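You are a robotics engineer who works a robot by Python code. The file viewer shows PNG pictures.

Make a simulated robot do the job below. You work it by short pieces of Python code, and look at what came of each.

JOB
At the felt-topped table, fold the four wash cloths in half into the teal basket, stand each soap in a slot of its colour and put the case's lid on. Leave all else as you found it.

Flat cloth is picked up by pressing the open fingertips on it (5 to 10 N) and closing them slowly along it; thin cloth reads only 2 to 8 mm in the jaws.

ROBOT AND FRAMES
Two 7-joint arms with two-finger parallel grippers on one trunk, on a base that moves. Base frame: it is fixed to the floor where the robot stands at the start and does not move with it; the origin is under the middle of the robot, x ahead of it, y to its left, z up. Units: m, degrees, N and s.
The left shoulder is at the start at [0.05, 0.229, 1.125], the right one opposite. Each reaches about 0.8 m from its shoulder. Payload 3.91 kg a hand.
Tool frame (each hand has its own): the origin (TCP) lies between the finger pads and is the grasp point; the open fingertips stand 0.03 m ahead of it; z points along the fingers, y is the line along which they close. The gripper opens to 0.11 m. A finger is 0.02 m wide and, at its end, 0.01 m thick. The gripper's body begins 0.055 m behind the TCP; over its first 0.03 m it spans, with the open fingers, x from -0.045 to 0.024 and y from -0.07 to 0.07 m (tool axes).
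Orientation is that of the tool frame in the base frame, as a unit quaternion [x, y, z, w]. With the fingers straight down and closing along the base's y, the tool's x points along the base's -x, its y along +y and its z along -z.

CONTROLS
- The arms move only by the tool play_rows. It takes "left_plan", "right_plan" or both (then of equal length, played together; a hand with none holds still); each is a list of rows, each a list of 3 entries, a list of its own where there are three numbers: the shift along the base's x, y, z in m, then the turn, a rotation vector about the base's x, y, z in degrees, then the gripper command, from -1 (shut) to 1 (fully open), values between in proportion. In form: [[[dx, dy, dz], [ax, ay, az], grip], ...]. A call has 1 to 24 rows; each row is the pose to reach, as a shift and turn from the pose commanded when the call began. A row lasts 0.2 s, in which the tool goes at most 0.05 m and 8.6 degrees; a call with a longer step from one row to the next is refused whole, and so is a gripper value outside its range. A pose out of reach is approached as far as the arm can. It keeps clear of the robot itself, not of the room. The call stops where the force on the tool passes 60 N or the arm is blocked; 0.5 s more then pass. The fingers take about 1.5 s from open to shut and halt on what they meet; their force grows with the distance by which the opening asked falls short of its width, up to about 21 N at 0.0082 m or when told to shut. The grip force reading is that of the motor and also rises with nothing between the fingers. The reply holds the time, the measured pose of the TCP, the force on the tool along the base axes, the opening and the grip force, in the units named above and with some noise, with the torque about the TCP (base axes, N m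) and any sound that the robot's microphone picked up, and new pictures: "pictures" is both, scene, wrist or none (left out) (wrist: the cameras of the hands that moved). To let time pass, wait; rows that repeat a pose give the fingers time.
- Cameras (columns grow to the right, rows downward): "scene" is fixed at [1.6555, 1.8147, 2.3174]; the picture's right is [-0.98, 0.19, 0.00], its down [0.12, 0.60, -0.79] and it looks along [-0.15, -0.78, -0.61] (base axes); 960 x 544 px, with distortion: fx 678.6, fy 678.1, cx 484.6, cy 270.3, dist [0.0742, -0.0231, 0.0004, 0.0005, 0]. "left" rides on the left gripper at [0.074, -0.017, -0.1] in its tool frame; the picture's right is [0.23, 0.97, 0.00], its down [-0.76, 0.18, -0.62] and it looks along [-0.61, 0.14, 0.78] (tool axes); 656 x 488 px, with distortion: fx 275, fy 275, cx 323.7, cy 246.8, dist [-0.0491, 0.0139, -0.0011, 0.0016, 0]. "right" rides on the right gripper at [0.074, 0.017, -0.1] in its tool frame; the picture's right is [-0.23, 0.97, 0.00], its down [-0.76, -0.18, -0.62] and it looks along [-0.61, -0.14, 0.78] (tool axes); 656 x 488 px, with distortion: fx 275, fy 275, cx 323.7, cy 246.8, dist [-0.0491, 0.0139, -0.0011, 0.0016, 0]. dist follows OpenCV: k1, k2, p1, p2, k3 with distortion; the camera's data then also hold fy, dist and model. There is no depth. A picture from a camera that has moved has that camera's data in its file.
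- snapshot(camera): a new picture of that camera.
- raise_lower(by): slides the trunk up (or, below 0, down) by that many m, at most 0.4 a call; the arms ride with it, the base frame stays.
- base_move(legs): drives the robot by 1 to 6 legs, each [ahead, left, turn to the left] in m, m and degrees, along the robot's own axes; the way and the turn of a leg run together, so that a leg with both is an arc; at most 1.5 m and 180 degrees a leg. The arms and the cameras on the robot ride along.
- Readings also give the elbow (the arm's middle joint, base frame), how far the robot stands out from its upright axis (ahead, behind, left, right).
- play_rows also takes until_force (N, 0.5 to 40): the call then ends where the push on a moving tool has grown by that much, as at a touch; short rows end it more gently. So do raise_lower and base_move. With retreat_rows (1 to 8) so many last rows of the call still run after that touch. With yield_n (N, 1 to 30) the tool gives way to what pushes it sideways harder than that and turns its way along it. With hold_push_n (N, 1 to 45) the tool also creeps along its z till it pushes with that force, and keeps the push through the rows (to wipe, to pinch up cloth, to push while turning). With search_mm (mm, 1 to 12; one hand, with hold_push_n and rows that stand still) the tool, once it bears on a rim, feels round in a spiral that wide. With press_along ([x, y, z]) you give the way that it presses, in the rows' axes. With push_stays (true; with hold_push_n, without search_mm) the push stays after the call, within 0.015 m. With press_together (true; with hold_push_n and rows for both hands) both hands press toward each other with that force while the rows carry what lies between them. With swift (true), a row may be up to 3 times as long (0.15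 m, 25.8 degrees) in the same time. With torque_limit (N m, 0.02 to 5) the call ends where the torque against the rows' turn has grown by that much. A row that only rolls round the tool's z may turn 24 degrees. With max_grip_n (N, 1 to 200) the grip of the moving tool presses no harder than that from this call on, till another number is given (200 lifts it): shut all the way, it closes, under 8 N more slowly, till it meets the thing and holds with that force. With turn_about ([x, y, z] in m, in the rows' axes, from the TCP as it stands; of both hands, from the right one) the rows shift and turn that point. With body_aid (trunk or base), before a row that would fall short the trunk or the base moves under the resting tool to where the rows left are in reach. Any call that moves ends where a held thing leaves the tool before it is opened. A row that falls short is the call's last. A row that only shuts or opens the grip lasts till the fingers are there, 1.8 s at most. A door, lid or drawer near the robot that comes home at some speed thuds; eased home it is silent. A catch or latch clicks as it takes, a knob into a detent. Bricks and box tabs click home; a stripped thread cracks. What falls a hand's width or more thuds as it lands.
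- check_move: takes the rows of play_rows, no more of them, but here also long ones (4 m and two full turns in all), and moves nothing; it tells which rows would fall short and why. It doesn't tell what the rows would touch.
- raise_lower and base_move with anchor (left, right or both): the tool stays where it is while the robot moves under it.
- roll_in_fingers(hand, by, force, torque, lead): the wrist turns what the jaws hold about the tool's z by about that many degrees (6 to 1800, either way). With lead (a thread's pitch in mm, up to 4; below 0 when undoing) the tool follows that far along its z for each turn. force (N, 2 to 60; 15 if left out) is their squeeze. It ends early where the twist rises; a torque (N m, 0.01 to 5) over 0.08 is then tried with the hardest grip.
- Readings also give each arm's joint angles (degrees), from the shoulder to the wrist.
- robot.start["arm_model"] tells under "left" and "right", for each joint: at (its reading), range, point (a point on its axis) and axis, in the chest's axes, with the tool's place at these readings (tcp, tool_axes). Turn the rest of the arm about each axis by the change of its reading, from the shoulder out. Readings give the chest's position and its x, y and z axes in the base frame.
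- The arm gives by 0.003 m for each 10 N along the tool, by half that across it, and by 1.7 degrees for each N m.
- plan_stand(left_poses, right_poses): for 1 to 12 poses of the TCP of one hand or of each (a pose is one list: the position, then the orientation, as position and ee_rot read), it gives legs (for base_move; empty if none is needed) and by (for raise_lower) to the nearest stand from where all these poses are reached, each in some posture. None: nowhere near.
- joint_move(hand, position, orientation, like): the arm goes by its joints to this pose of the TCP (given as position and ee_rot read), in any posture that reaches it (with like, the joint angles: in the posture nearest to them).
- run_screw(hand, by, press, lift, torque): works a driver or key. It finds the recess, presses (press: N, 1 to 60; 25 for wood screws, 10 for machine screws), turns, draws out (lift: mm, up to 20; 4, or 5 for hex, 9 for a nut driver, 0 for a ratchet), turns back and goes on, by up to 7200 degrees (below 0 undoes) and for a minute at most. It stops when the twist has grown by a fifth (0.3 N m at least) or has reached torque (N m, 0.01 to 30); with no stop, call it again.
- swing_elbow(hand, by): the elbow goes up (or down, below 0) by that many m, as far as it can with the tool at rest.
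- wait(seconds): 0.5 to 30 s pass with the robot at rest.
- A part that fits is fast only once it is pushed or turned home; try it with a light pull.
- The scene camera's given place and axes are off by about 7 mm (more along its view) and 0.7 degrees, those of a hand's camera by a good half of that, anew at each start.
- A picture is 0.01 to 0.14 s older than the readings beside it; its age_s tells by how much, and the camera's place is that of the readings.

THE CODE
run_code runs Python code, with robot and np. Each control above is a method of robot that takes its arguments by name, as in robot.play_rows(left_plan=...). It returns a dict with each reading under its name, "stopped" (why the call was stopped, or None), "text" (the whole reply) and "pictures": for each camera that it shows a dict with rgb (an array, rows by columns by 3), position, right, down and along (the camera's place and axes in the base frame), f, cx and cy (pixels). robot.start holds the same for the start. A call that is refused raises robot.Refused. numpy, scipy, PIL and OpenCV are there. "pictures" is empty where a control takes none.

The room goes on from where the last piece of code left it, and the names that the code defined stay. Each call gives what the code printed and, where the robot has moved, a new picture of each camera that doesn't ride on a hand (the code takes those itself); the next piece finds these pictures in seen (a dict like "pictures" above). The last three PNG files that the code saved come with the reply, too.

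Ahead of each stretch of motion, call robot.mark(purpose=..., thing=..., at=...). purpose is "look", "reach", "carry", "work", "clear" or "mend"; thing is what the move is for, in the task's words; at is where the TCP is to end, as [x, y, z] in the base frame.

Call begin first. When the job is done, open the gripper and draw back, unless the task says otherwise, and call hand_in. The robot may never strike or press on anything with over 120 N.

Request:
begin()

```text
The code runs in /workdir/runs/start0.
t: 0.0
left_position: [0.3617, 0.5751, 1.058]
left_ee_rot: [0.003, 1.0, 0.002, 0.003]
left_wrist_force: [0.0, 0.0, 0.0]
left_wrist_torque: [0.0, 0.0, 0.0]
left_width: 0.1099
left_gripper_force: 0.1
left_joint angles: [134.6, 9.8, 114.4, 83.9, 39.7, 70.6, 105.1]
left_elbow: [0.2709, 0.2999, 1.3318]
right_position: [0.4003, -0.1043, 0.9966]
right_ee_rot: [-0.004, 1.0, 0.003, 0.0]
right_wrist_force: [0.0, 0.0, 0.0]
right_wrist_torque: [0.0, 0.0, 0.0]
right_width: 0.1099
right_gripper_force: 0.0
right_joint angles: [95.9, 35.2, -85.3, 111.5, -82.5, 95.5, -103.4]
right_elbow: [0.313, -0.391, 1.154]
trunk travel left (down, up): [-0.345, 0.158]
robot x, y, heading: [0.0031, -0.0004, -0.0]
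stands out: [0.45, 0.3, 0.64, 0.45]
chest position: [0.0002, 0.0, 1.1255]
chest axes: [[1.0, 0.0, 0.0], [0.0, 1.0, 0.0], [0.0, 0.0, 1.0]]
at 0 s; pictures: scene
```

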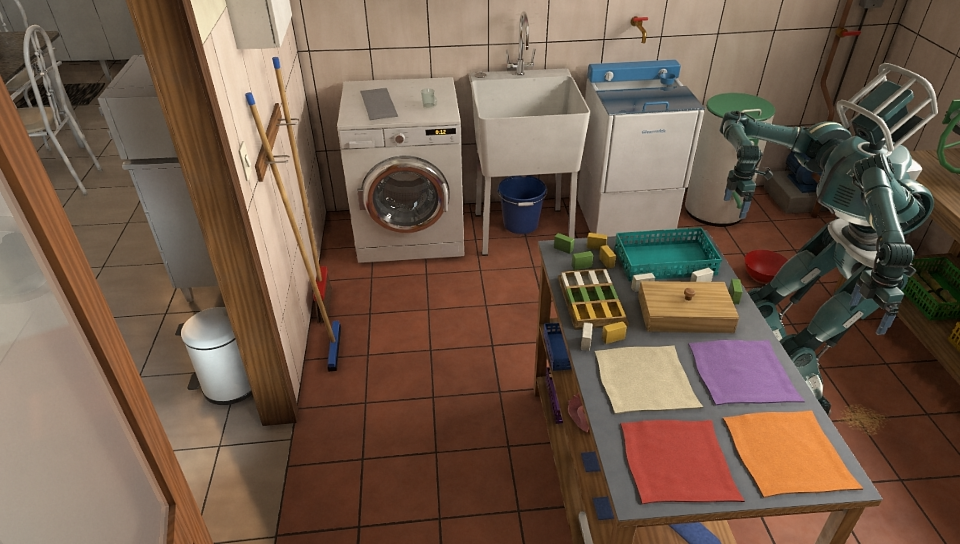

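```python
import numpy as np, cv2
from PIL import Image
print(robot.start.keys())
print(robot.start['arm_model'])
S={}
for c in ['scene','left','right']:
    r=robot.snapshot(camera=c)
    print(r['text'])
    p=r['pictures'][c]
    S[c]=p
    print({k:v for k,v in p.items() if k!='rgb'})
im=S['scene']['rgb']
Image.fromarray(cv2.resize(im[210:360,520:780],None,fx=5,fy=5,interpolation=cv2.INTER_CUBIC)).save('a.png')
Image.fromarray(S['left']['rgb']).save('b.png')
Image.fromarray(S['right']['rgb']).save('c.png')
```

```text
dict_keys(['stopped', 'text', 't', 'left_position', 'left_ee_rot', 'left_wrist_force', 'left_wrist_torque', 'left_width', 'left_gripper_force', 'left_joint angles', 'left_elbow', 'right_position', 'right_ee_rot', 'right_wrist_force', 'right_wrist_torque', 'right_width', 'right_gripper_force', 'right_joint angles', 'right_elbow', 'trunk travel left (down, up)', 'robot x, y, heading', 'stands out', 'chest position', 'chest axes', 'pictures', 'arm_model'])
{'left': {'at': [134.59, 9.82, 114.37, 83.92, 39.67, 70.56, 105.09], 'range': [[-66.0, 170.0], [-23.0, 147.0], [-147.0, 147.0], [2.0, 144.0], [-164.0, 164.0], [-115.0, 115.0], [-172.0, 172.0]], 'point': [[0.05, 0.1646, 0.0], [0.05, 0.229, 0.0], [0.1153, 0.2449, 0.0643], [0.2711, 0.2998, 0.2064], [0.3089, 0.3887, 0.1896], [0.3604, 0.5745, 0.1228], [0.3607, 0.5747, 0.0678]], 'axis': [[0.0, -1.0, 0.0], [-0.7021, 0.0, 0.7121], [-0.7017, -0.1706, -0.6918], [-0.6896, 0.4065, 0.5993], [-0.2523, -0.9106, 0.3273], [-0.9641, 0.2654, -0.0051], [-0.0065, -0.0043, 1.0]], 'slides': [False, False, False, False, False, False, False], 'tcp': [0.3616, 0.5753, -0.0672], 'tool_axes': [[-1.0, 0.0053, -0.0064], [0.0052, 1.0, 0.0043], [0.0065, 0.0043, -1.0]]}, 'right': {'at': [95.87, 35.18, -85.32, 111.53, -82.47, 95.45, -103.43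], 'range': [[-66.0, 170.0], [-23.0, 147.0], [-147.0, 147.0], [2.0, 144.0], [-164.0, 164.0], [-115.0, 115.0], [-172.0, 172.0]], 'point': [[0.05, -0.1646, 0.0], [0.05, -0.229, 0.0], [0.1256, -0.2826, 0.0078], [0.3133, -0.3913, 0.0287], [0.3542, -0.303, 0.0408], [0.4001, -0.1053, 0.0611], [0.4001, -0.105, 0.0061]], 'axis': [[0.0, -1.0, 0.0], [0.1022, 0.0, -0.9948], [0.8131, -0.5761, 0.0836], [-0.1487, -0.0668, 0.9866], [0.2252, 0.9692, 0.0995], [-0.9741, 0.2262, 0.0013], [-0.0003, 0.0047, -1.0]], 'slides': [False, False, False, False, False, False, False], 'tcp': [0.4001, -0.1044, -0.1289], 'tool_axes': [[-1.0, -0.0062, 0.0003], [-0.0062, 1.0, 0.0047], [-0.0003, 0.0047, -1.0]]}}
taken
{'position': array([1.6555, 1.8147, 2.3174]), 'right': array([-0.982,  0.189,  0.   ]), 'down': array([ 0.1159,  0.6022, -0.7899]), 'along': array([-0.1493, -0.7757, -0.6132]), 'f': 678.6, 'cx': 484.6, 'cy': 270.3, 'fy': 678.1, 'dist': array([ 0.0742, -0.0231,  0.0004,  0.0005,  0.    ]), 'model': 'radial', 'age_s': 0.092}
taken
{'position': array([0.2884, 0.5572, 1.1581]), 'right': array([-0.223 ,  0.9748,  0.0039]), 'down': array([0.7587, 0.171 , 0.6285]), 'along': array([ 0.6121,  0.1431, -0.7777]), 'f': 275.0, 'cx': 323.7, 'cy': 246.8, 'fy': 275.0, 'dist': array([-0.0491,  0.0139, -0.0011,  0.0016,  0.    ]), 'model': 'radial', 'age_s': 0.106}
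taken
{'position': array([ 0.3269, -0.0884,  1.0973]), 'right': array([0.2202, 0.9754, 0.0053]), 'down': array([ 0.7634, -0.1758,  0.6216]), 'along': array([ 0.6072, -0.1329, -0.7834]), 'f': 275.0, 'cx': 323.7, 'cy': 246.8, 'fy': 275.0, 'dist': array([-0.0491,  0.0139, -0.0011,  0.0016,  0.    ]), 'model': 'radial', 'age_s': 0.104}
at 0 s; pictures: a.png, b.png, c.png
```

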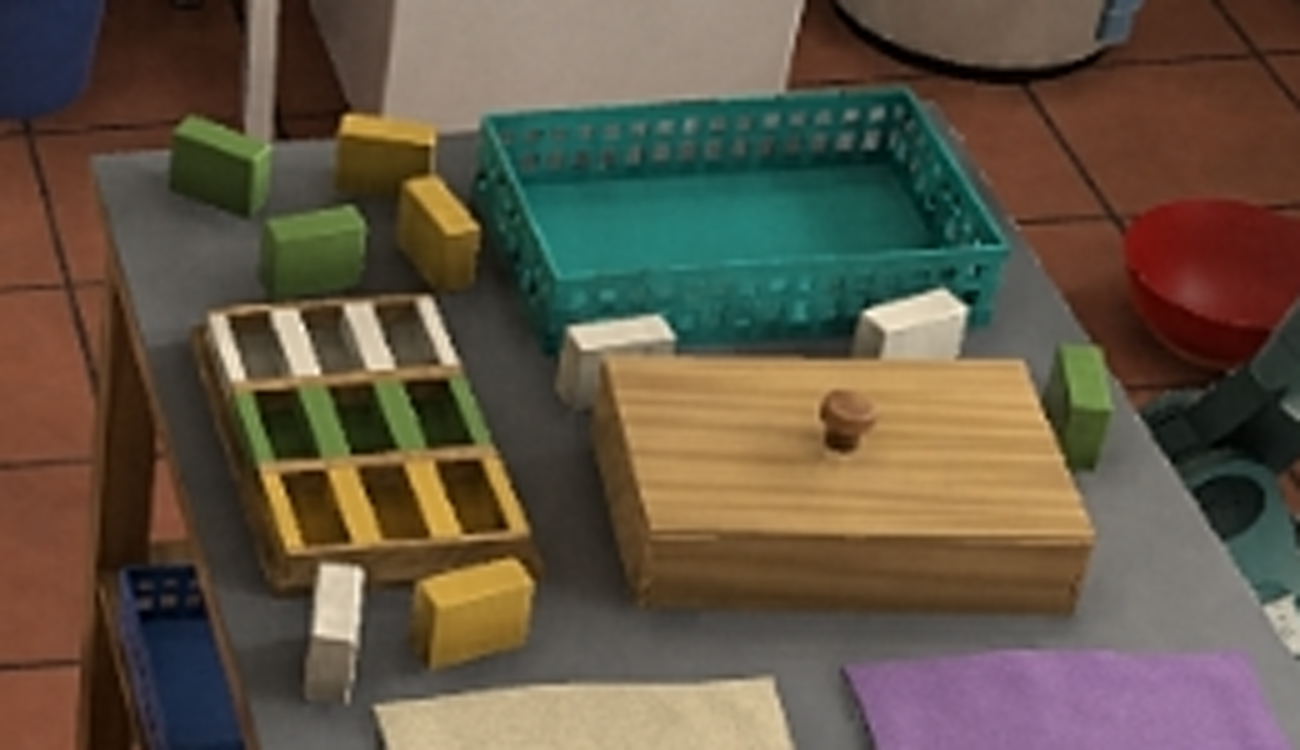

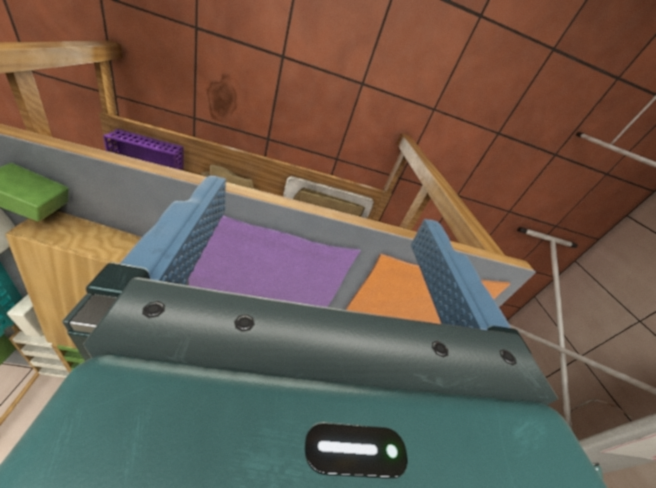

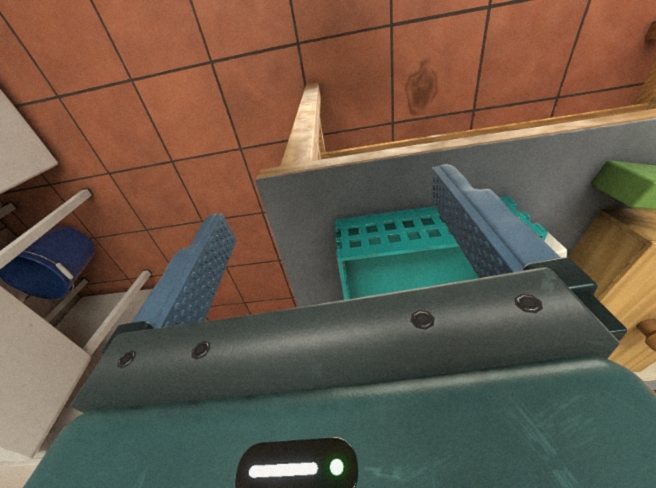

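```python
from scipy.spatial.transform import Rotation as Rot
def Kof(c): return np.array([[c['f'],0,c['cx']],[0,c.get('fy',c['f']),c['cy']],[0,0,1.]])
def Rof(c): return np.array([c['right'],c['down'],c['along']],float)
def ray(c,u,v):
    p=cv2.undistortPointsIter(np.array([[[u,v]]],float),Kof(c),np.array(c['dist'],float),None,None,(3,50,1e-9))[0,0]
    d=Rof(c).T@np.array([p[0],p[1],1.]); return np.array(c['position'],float),d/np.linalg.norm(d)
def onz(c,u,v,z):
    o,d=ray(c,u,v); return o+d*(z-o[2])/d[2]
def proj(c,P):
    P=np.atleast_2d(np.array(P,float)); q=(P-c['position'])@Rof(c).T
    x=q[:,0]/q[:,2]; y=q[:,1]/q[:,2]; k1,k2,p1,p2,k3=c['dist']; r2=x*x+y*y
    s=1+k1*r2+k2*r2*r2+k3*r2**3
    xd=x*s+2*p1*x*y+p2*(r2+2*x*x); yd=y*s+p1*(r2+2*y*y)+2*p2*x*y
    out=np.stack([c['f']*xd+c['cx'],c.get('fy',c['f'])*yd+c['cy']],1)
    out[q[:,2]<=0.005]=-1e4
    return out
def tri(obs):
    A=np.zeros((3,3));b=np.zeros(3);R=[]
    for c,u,v in obs:
        o,d=ray(c,u,v);M=np.eye(3)-np.outer(d,d);A+=M;b+=M@o;R.append((o,M))
    P=np.linalg.solve(A,b);return P,[round(float(np.linalg.norm(M@(P-o))),4) for o,M in R]
def crop(c,u0,v0,u1,v1,s,name,pts=None,grid=10):
    im=c['rgb'] if isinstance(c,dict) else c
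    o=cv2.resize(im[v0:v1,u0:u1],None,fx=s,fy=s,interpolation=cv2.INTER_CUBIC).copy()
    if grid:
        for u in range((u0//grid+1)*grid,u1,grid):
            x=int((u-u0+.5)*s); cv2.line(o,(x,0),(x,8),(255,255,0),1); 
            if (u//grid)%2==0: cv2.putText(o,str(u),(x-12,20),0,.4,(255,255,0),1)
        for v in range((v0//grid+1)*grid,v1,grid):
            y=int((v-v0+.5)*s); cv2.line(o,(0,y),(8,y),(255,255,0),1)
            if (v//grid)%2==0: cv2.putText(o,str(v),(10,y+4),0,.4,(255,255,0),1)
    if pts is not None:
        for u,v in pts: cv2.circle(o,(int((u-u0+.5)*s),int((v-v0+.5)*s)),3,(255,0,255),-1)
    Image.fromarray(o).save(name); return o
def topview(c,z,x0,x1,y0,y1,ppm,name=None,grid=0.05):
    # picture: up = +x, left = +y
    H=int((x1-x0)*ppm);W=int((y1-y0)*ppm)
    X=x1-(np.arange(H)+.5)/ppm;Y=y1-(np.arange(W)+.5)/ppm
    XX,YY=np.meshgrid(X,Y,indexing='ij')
    uv=proj(c,np.stack([XX.ravel(),YY.ravel(),np.full(H*W,z)],1)).astype(np.float32)
    o=cv2.remap(c['rgb'],uv[:,0].reshape(H,W),uv[:,1].reshape(H,W),cv2.INTER_CUBIC)
    raw=o.copy()
    if grid:
        g=o.copy()
        for x in np.arange(np.ceil(x0/grid)*grid,x1,grid):
            r=int((x1-x)*ppm);cv2.line(g,(0,r),(W,r),(255,255,255),1);cv2.putText(o,'%.2f'%x,(2,r-2),0,.4,(255,255,0),1);cv2.putText(g,'%.2f'%x,(2,r-2),0,.4,(255,255,0),1)
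        for y in np.arange(np.ceil(y0/grid)*grid,y1,grid):
            r=int((y1-y)*ppm);cv2.line(g,(r,0),(r,H),(255,255,255),1);cv2.putText(o,'%.2f'%y,(r+2,12),0,.4,(255,255,0),1);cv2.putText(g,'%.2f'%y,(r+2,12),0,.4,(255,255,0),1)
        o=cv2.addWeighted(o,.75,g,.25,0)
    if name: Image.fromarray(o).save(name)
    return raw
sc,L0,R0=S['scene'],S['left'],S['right']
print(tri([(sc,706,231),(R0,258,178)]))
print(tri([(sc,880,499),(L0,533,268)]))
print(tri([(sc,771,340),(L0,224,217)]))
print(tri([(sc,803,401),(L0,361,249)]))
print(tri([(sc,811,411),(L0,382,255)]))
print(tri([(sc,861,488),(L0,508,281)]))
crop(sc,570,320,900,544,4,'a.png')
crop(L0,0,100,560,400,2.5,'b.png',grid=20)
crop(R0,240,100,656,400,3,'c.png',grid=20)
```

```text
(array([ 0.41802829, -0.1666604 ,  0.83108147]), [0.0155, 0.0155])
(array([0.51719086, 0.99848825, 0.81654521]), [0.011, 0.011])
(array([0.50480759, 0.47520802, 0.85756825]), [0.0003, 0.0003])
(array([0.52990821, 0.68348925, 0.83006468]), [0.0118, 0.0118])
(array([0.53174748, 0.72034422, 0.83164637]), [0.0139, 0.0139])
(array([0.54867336, 0.96593872, 0.82433372]), [0.0118, 0.0118])
at 0 s; pictures: a.png, b.png, c.png
```

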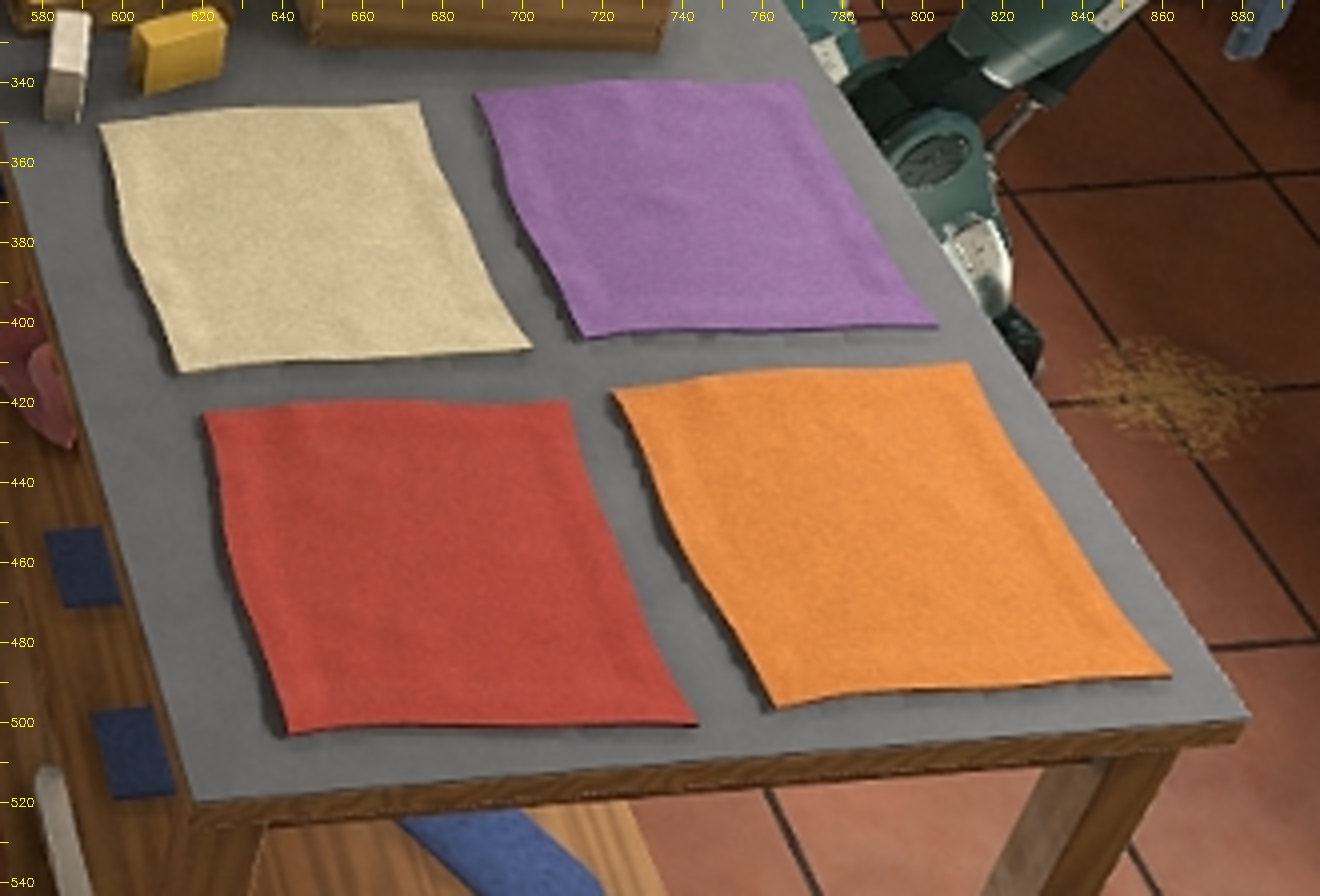

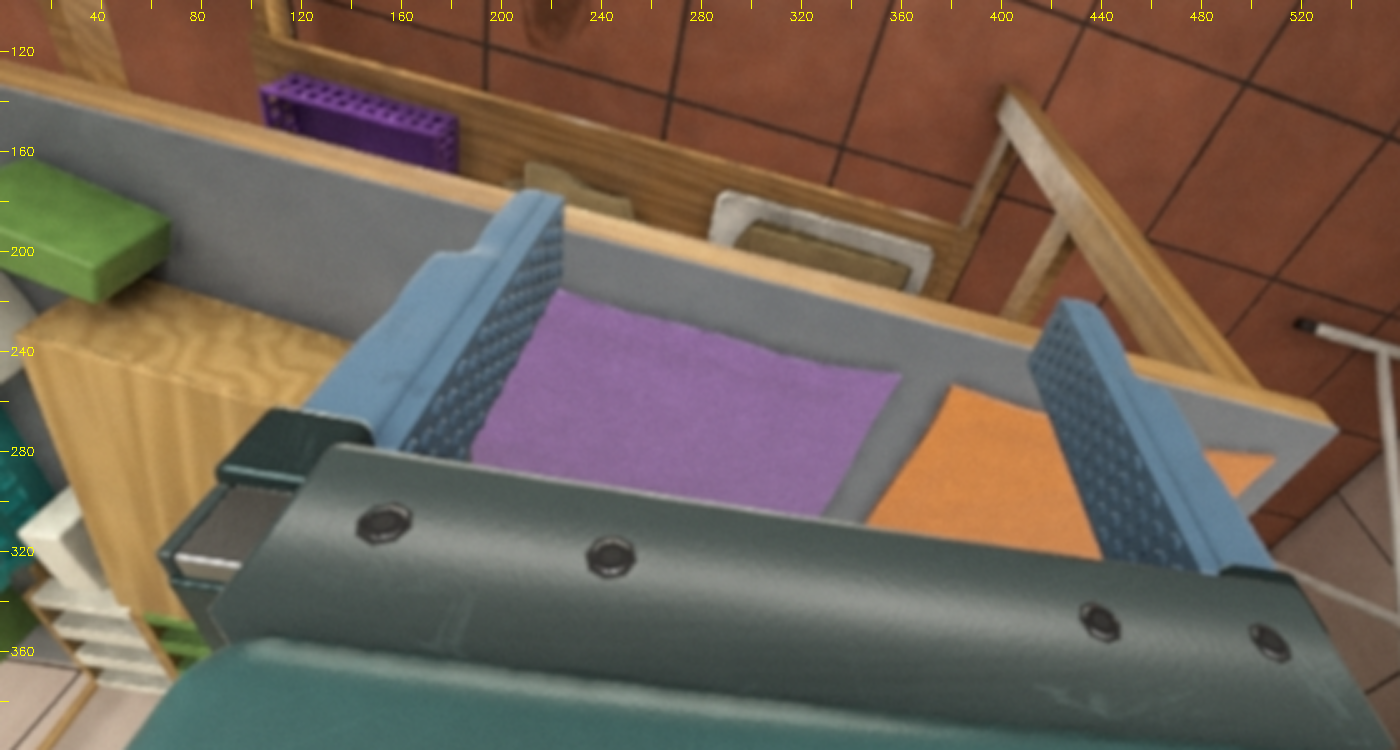

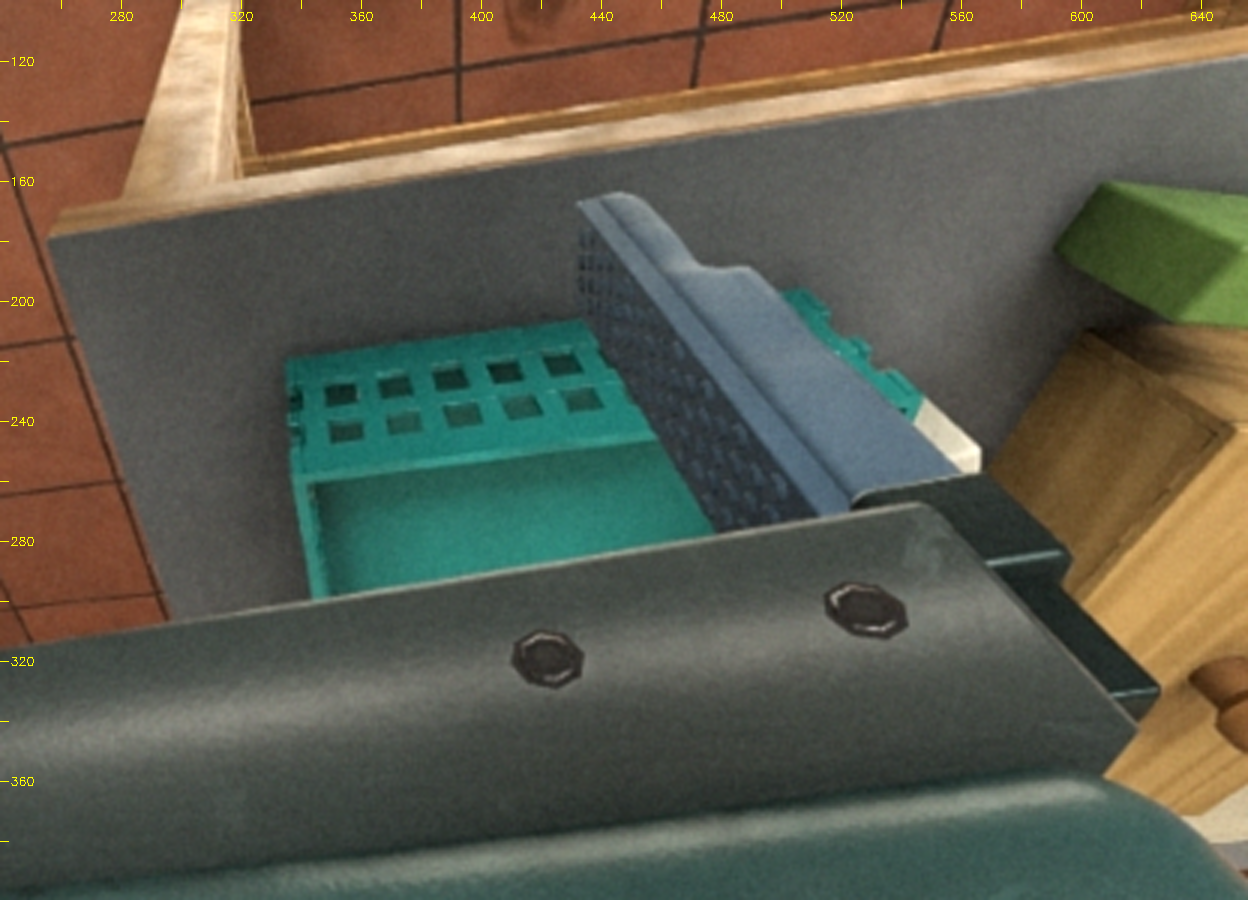

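```python
def snap(cam,n=4):
    ps=[robot.snapshot(camera=cam)['pictures'][cam] for i in range(n)]
    p=dict(ps[-1]);p['rgb']=np.mean([q['rgb'].astype(float) for q in ps],0).round().astype(np.uint8);p['name']=cam
    p['position']=np.mean([q['position'] for q in ps],0)
    return p
sc=snap('scene',8);L0=snap('left',4);R0=snap('right',4)
print(robot.snapshot(camera='scene').keys())
crop(sc,530,220,650,360,9,'a.png',grid=5)
crop(sc,605,215,765,345,8,'b.png',grid=5)
crop(sc,700,50,960,440,3,'c.png',grid=10)
```

```text
dict_keys(['stopped', 'text', 'taken', 'pictures'])
at 0 s; pictures: a.png, b.png, c.png
```

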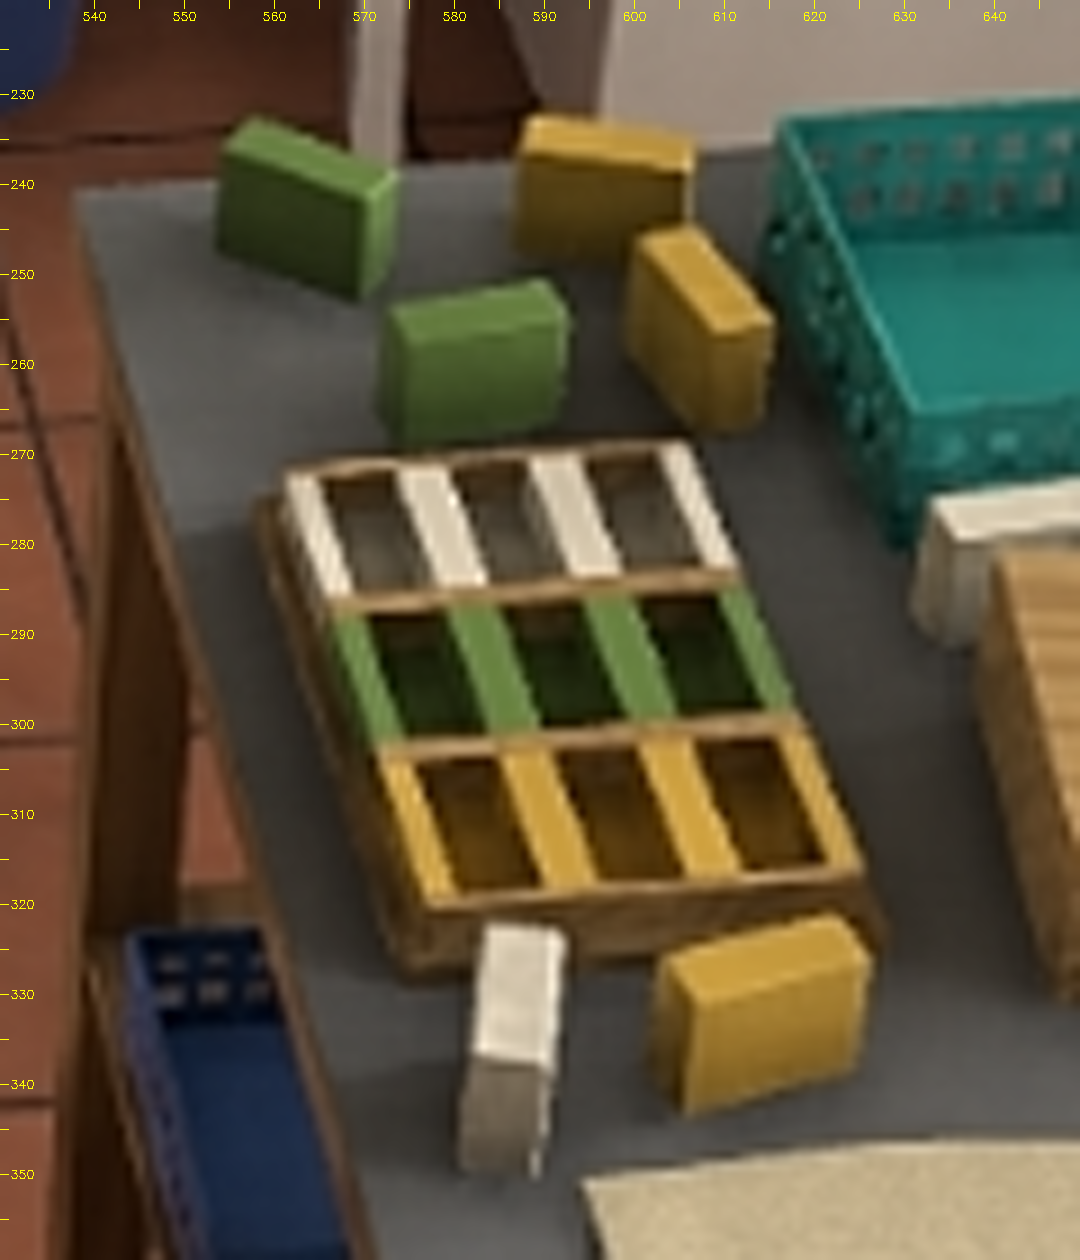

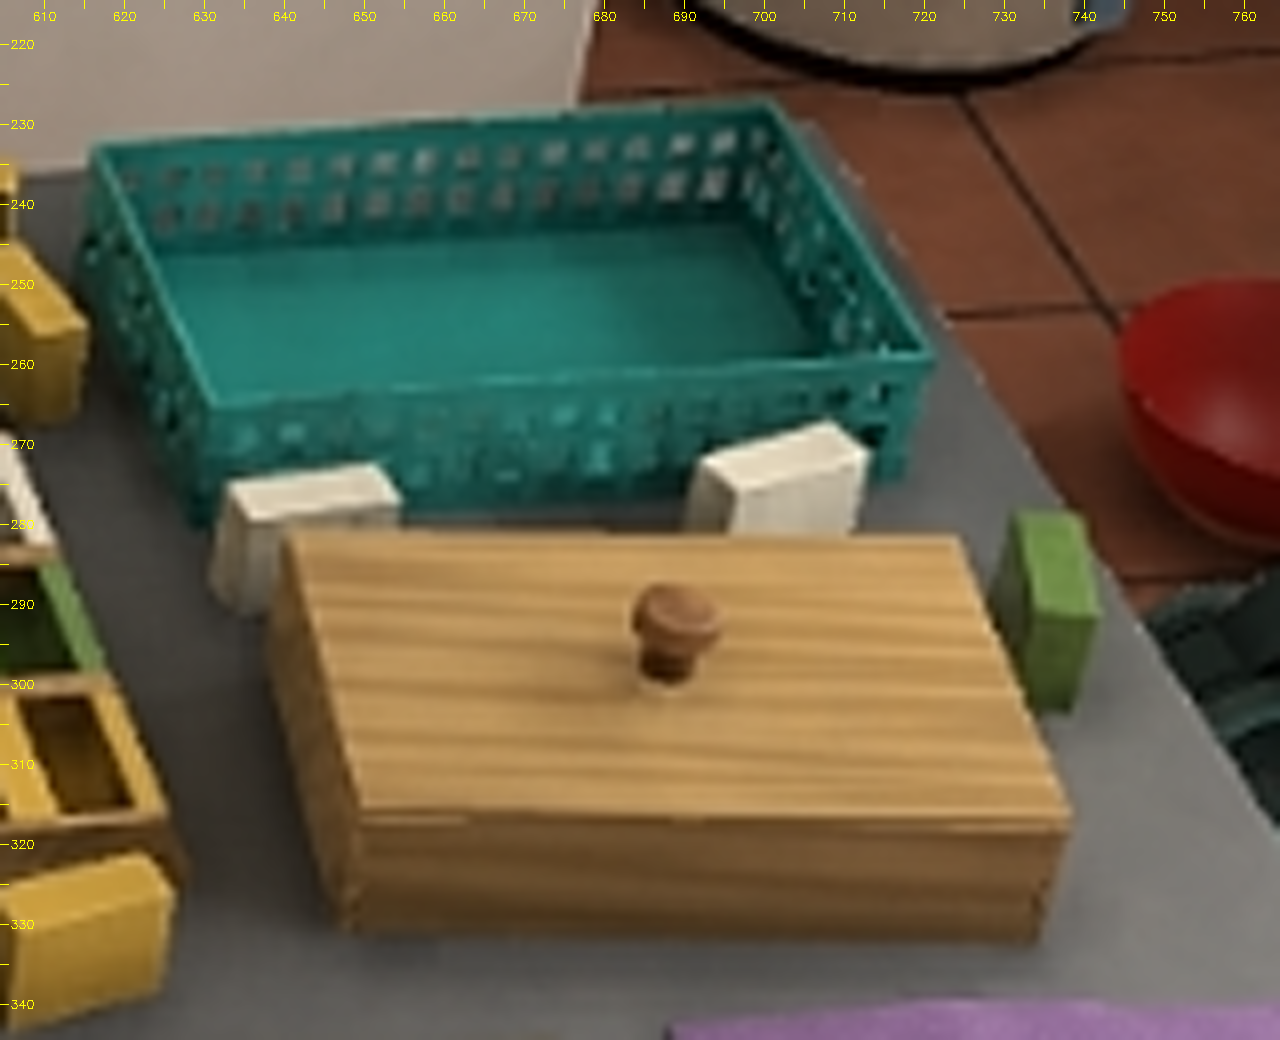

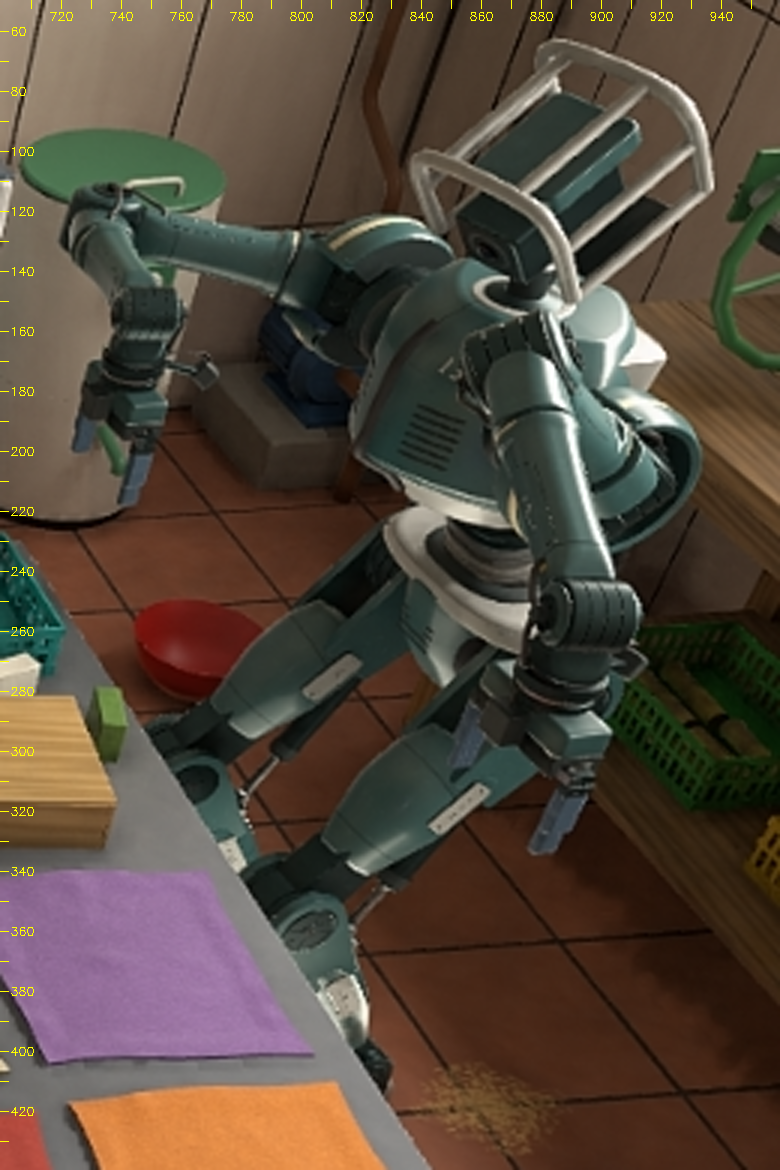

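```python
st=robot.start
def tips(r,h):
    R=Rot.from_quat(r[h+'_ee_rot']).as_matrix();p=np.array(r[h+'_position']);w=r[h+'_width']
    return [p+R@np.array([0,s*(w/2+0.005),0.03]) for s in(-1,1)]
pts=proj(sc,tips(st,'left')+tips(st,'right'));print(pts)
a=crop(sc,835,270,915,350,8,'a.png',pts=pts,grid=5)
b=crop(sc,705,150,785,230,8,'b.png',pts=pts,grid=5)
Image.fromarray(np.hstack([a,b])).save('a.png')
crop(L0,0,120,328,400,4,'b.png',grid=10)
crop(R0,400,110,656,400,4,'c.png',grid=10)
```

```text
[[840.43686343 300.26439437]
 [866.98498757 328.065466  ]
 [715.02273012 197.96808281]
 [730.54069464 215.09561881]]
at 0 s; pictures: a.png, b.png, c.png
```

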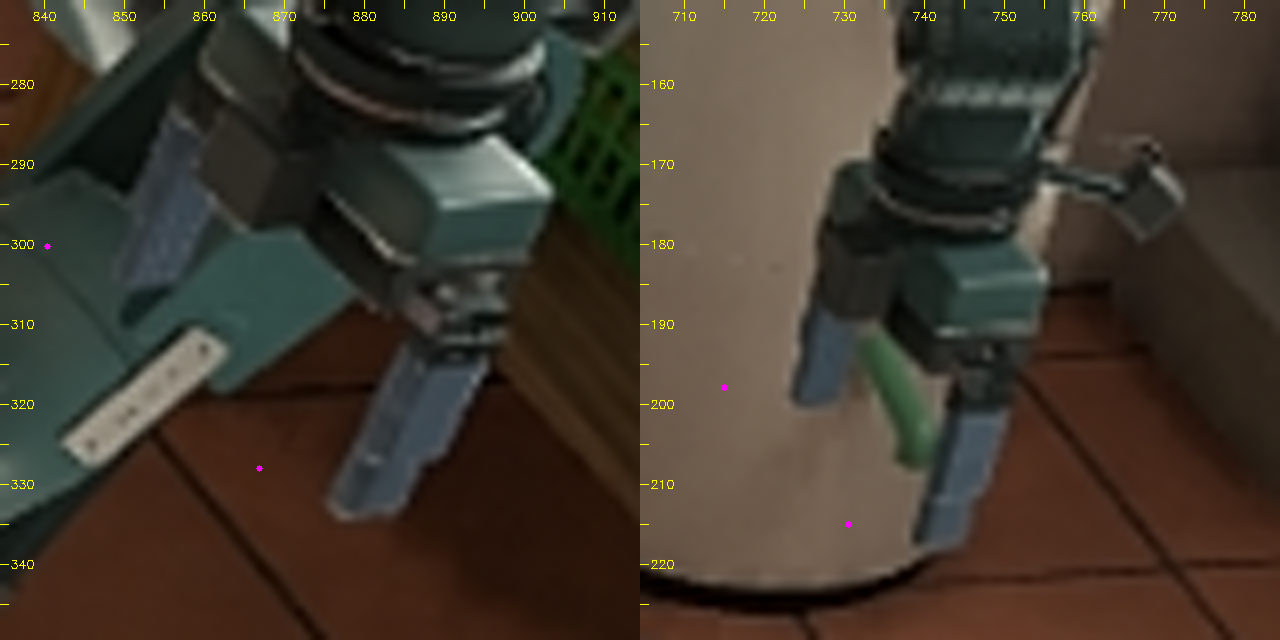

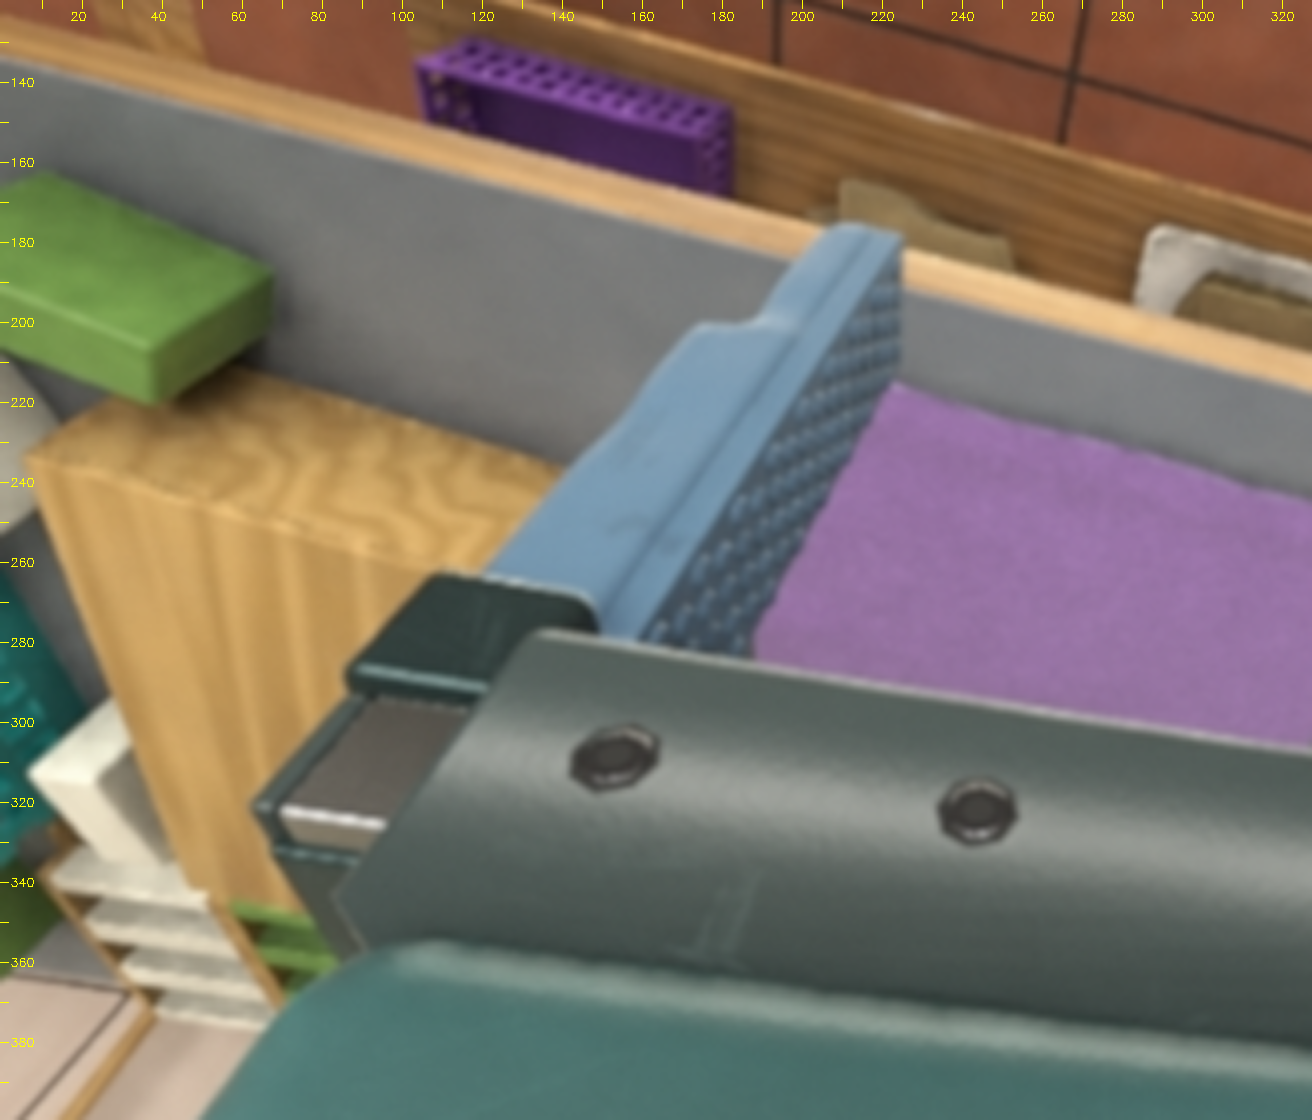

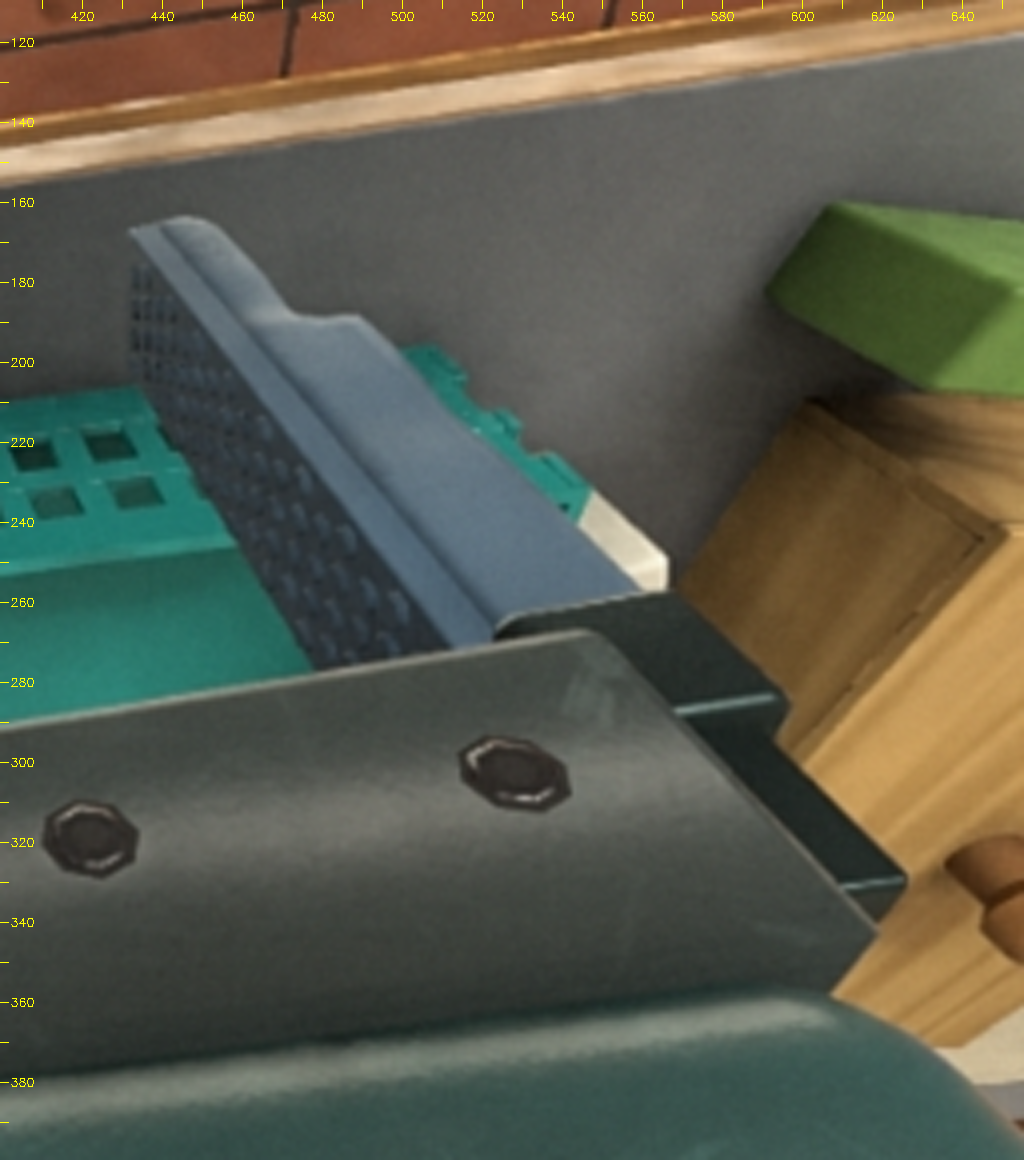

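```python
from scipy.optimize import least_squares
def corr(c,d,t=None):
    c=dict(c);R=Rof(c)
    U,_,Vt=np.linalg.svd(R);R=U@Vt
    c['position']=np.array(c['position'])+R.T@d[:3]+(0 if t is None else t)
    R2=Rot.from_rotvec(d[3:]).as_matrix()@R
    c['right'],c['down'],c['along']=R2;return c
PIC={'sc':sc,'L0':L0,'R0':R0}
OBS={ # name:(z-tie or None, {pic:(u,v)})
'T1':(0,{'sc':(706,229.5),'R0':(256.5,178.5)}),
'T2':(0,{'sc':(881.5,498.5),'L0':(534,271)}),
'T3':(0,{'sc':(537.8,240.7)}),
'T4':(0,{'sc':(617,519.5)}),
'pA':(.003,{'sc':(768.5,340),'L0':(223,215)}),
'pB':(.003,{'sc':(803.8,401),'L0':(360,249)}),
'oA':(.003,{'sc':(811.5,410.3),'L0':(380.5,253.5)}),
'oB':(.003,{'sc':(862,488.3),'L0':(509,282)}),
'lidA':(None,{'sc':(724.3,281.8),'L0':(5.5,233),'R0':(650,241)}),
'baskA':(None,{'sc':(701,226.7),'R0':(338,259)}),
'caseW':(None,{'sc':(561.3,271.5),'L0':(38,373)}),
'caseW2':(None,{'sc':(605.5,268.5),'L0':(9.5,338.5)}),
}
tl=tips(st,'left');tr=tips(st,'right')
KNOWN=[('sc',tl[0],(852.5,304.5),1.5),('sc',tl[1],(880,332.3),1.5),('sc',tr[0],(726.2,199.3),1.2),('sc',tr[1],(742,217.2),1.2)]
def toolpt(r,h,p): return np.array(r[h+'_position'])+Rot.from_quat(r[h+'_ee_rot']).apply(p)
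print(proj(L0,[toolpt(st,'left',[.01,-.055,.03]),toolpt(st,'left',[.01,.055,.03])]),proj(R0,[toolpt(st,'right',[.01,-.055,.03]),toolpt(st,'right',[.01,.055,.03])]))
CAL={'scene':np.zeros(6),'left':np.zeros(6),'right':np.zeros(6)}
ZT=0.83;ZTobs=[]
def BA(verbose=True):
    global ZT,PTS,OFF
    names=list(OBS);pics=[k for k in PIC if PIC[k]['name']!='scene']
    P0=[]
    for n in names:
        zt,o=OBS[n]
        if zt is not None or len(o)<2: k=list(o)[0];P0.append(onz(cc(PIC[k]),*o[k],ZT))
        else: P0.append(tri([(cc(PIC[k]),*o[k]) for k in o])[0])
    x0=np.concatenate([CAL['scene'],CAL['left'],CAL['right'],[ZT],np.zeros(3*len(pics)),np.ravel(P0)])
    def un(x):
        cal={'scene':x[:6],'left':x[6:12],'right':x[12:18]};zt=x[18];off=dict(zip(pics,x[19:19+3*len(pics)].reshape(-1,3)));P=dict(zip(names,x[19+3*len(pics):].reshape(-1,3)))
        return cal,zt,off,P
    def f(x,show=False):
        cal,zt,off,P=un(x);r=[]
        r+=list(cal['scene'][:3]/.007)+list(cal['scene'][3:]/.011)
        for h in('left','right'): r+=list(cal[h][:3]/.003)+list(cal[h][3:]/.006)
        for k in off: r+=list(off[k]/.002)
        C={k:corr(PIC[k],cal[PIC[k]['name']],off.get(k)) for k in PIC}
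        for n in names:
            z,o=OBS[n]
            if z is not None: r.append((P[n][2]-zt-z)/.001)
            for k in o:
                e=proj(C[k],P[n])[0]-o[k];r+=list(e/(0.6 if PIC[k]['name']=='scene' else 1.2))
                if show and np.abs(e).max()>1.2: print('  res',n,k,e.round(1))
        for k,X,uv,s in KNOWN:
            e=proj(C[k],X+off.get(k,0))[0]-uv;r+=list(e/s)
            if show: print('  known',k,e.round(1))
        for z in ZTobs: r.append((zt-z)/.002)
        if 'T4' in P:
            r+=list((P['T1']+P['T4']-P['T2']-P['T3'])[:2]/.003)
            a=P['T2']-P['T1'];b=P['T3']-P['T1'];r.append(a@b/np.linalg.norm(a)/.003)
        return np.array(r)
    s=least_squares(f,x0,loss='soft_l1',f_scale=2,x_scale='jac')
    cal,ZT,OFF,PTS=un(s.x);CAL.update(cal)
    if verbose:
        f(s.x,True);print('cost',s.cost,'ZT',ZT)
        for k in cal: print(k,(cal[k][:3]*1000).round(1),np.degrees(cal[k][3:]).round(2))
        for k in OFF: print(k,(OFF[k]*1000).round(1))
        for n in names: print(n,PTS[n].round(4))
def cc(p): return corr(p,CAL[p['name']])
BA()
topview(cc(sc),ZT,0.35,1.15,-0.25,1.1,1000,'a.png')
crop(L0,380,190,480,290,8,'b.png',grid=5);crop(R0,170,180,270,280,8,'c.png',grid=5)
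```

```text
[[221.73902352 165.32216224]
 [426.34499228 209.06773206]] [[223.04682879 210.10049277]
 [427.4834256  166.32458781]]
  res pA sc [0.5 6.2]
  res pA L0 [-4.3  0.8]
  known sc [ 0.5 -1.3]
  known sc [-0.1 -0.9]
  known sc [-0.   0.1]
  known sc [-0.2 -0.5]
cost 28.20766833510799 ZT 0.8208671870720575
scene [-1.8 -0.9  0.8] [-0.02  0.75  0.33]
left [-1.7 -1.6 -3.6] [-0.03  0.19 -0.12]
right [0.9 2.3 0.1] [ 0.14 -0.06 -0.21]
L0 [-1.2 -1.1  0.7]
R0 [0.9 0.2 0.6]
T1 [ 0.438  -0.185   0.8209]
T2 [0.5257 0.988  0.8207]
T3 [ 1.0925 -0.2334  0.8208]
T4 [1.1812 0.9394 0.8208]
pA [0.5258 0.4526 0.824 ]
pB [0.5413 0.6723 0.8237]
oA [0.5406 0.7074 0.8241]
oB [0.5565 0.9566 0.8239]
lidA [0.5643 0.2014 0.888 ]
baskA [ 0.5077 -0.1119  0.894 ]
caseW [1.0681 0.0105 0.8537]
caseW2 [0.9106 0.0203 0.8535]
at 0 s; pictures: a.png, b.png, c.png
```

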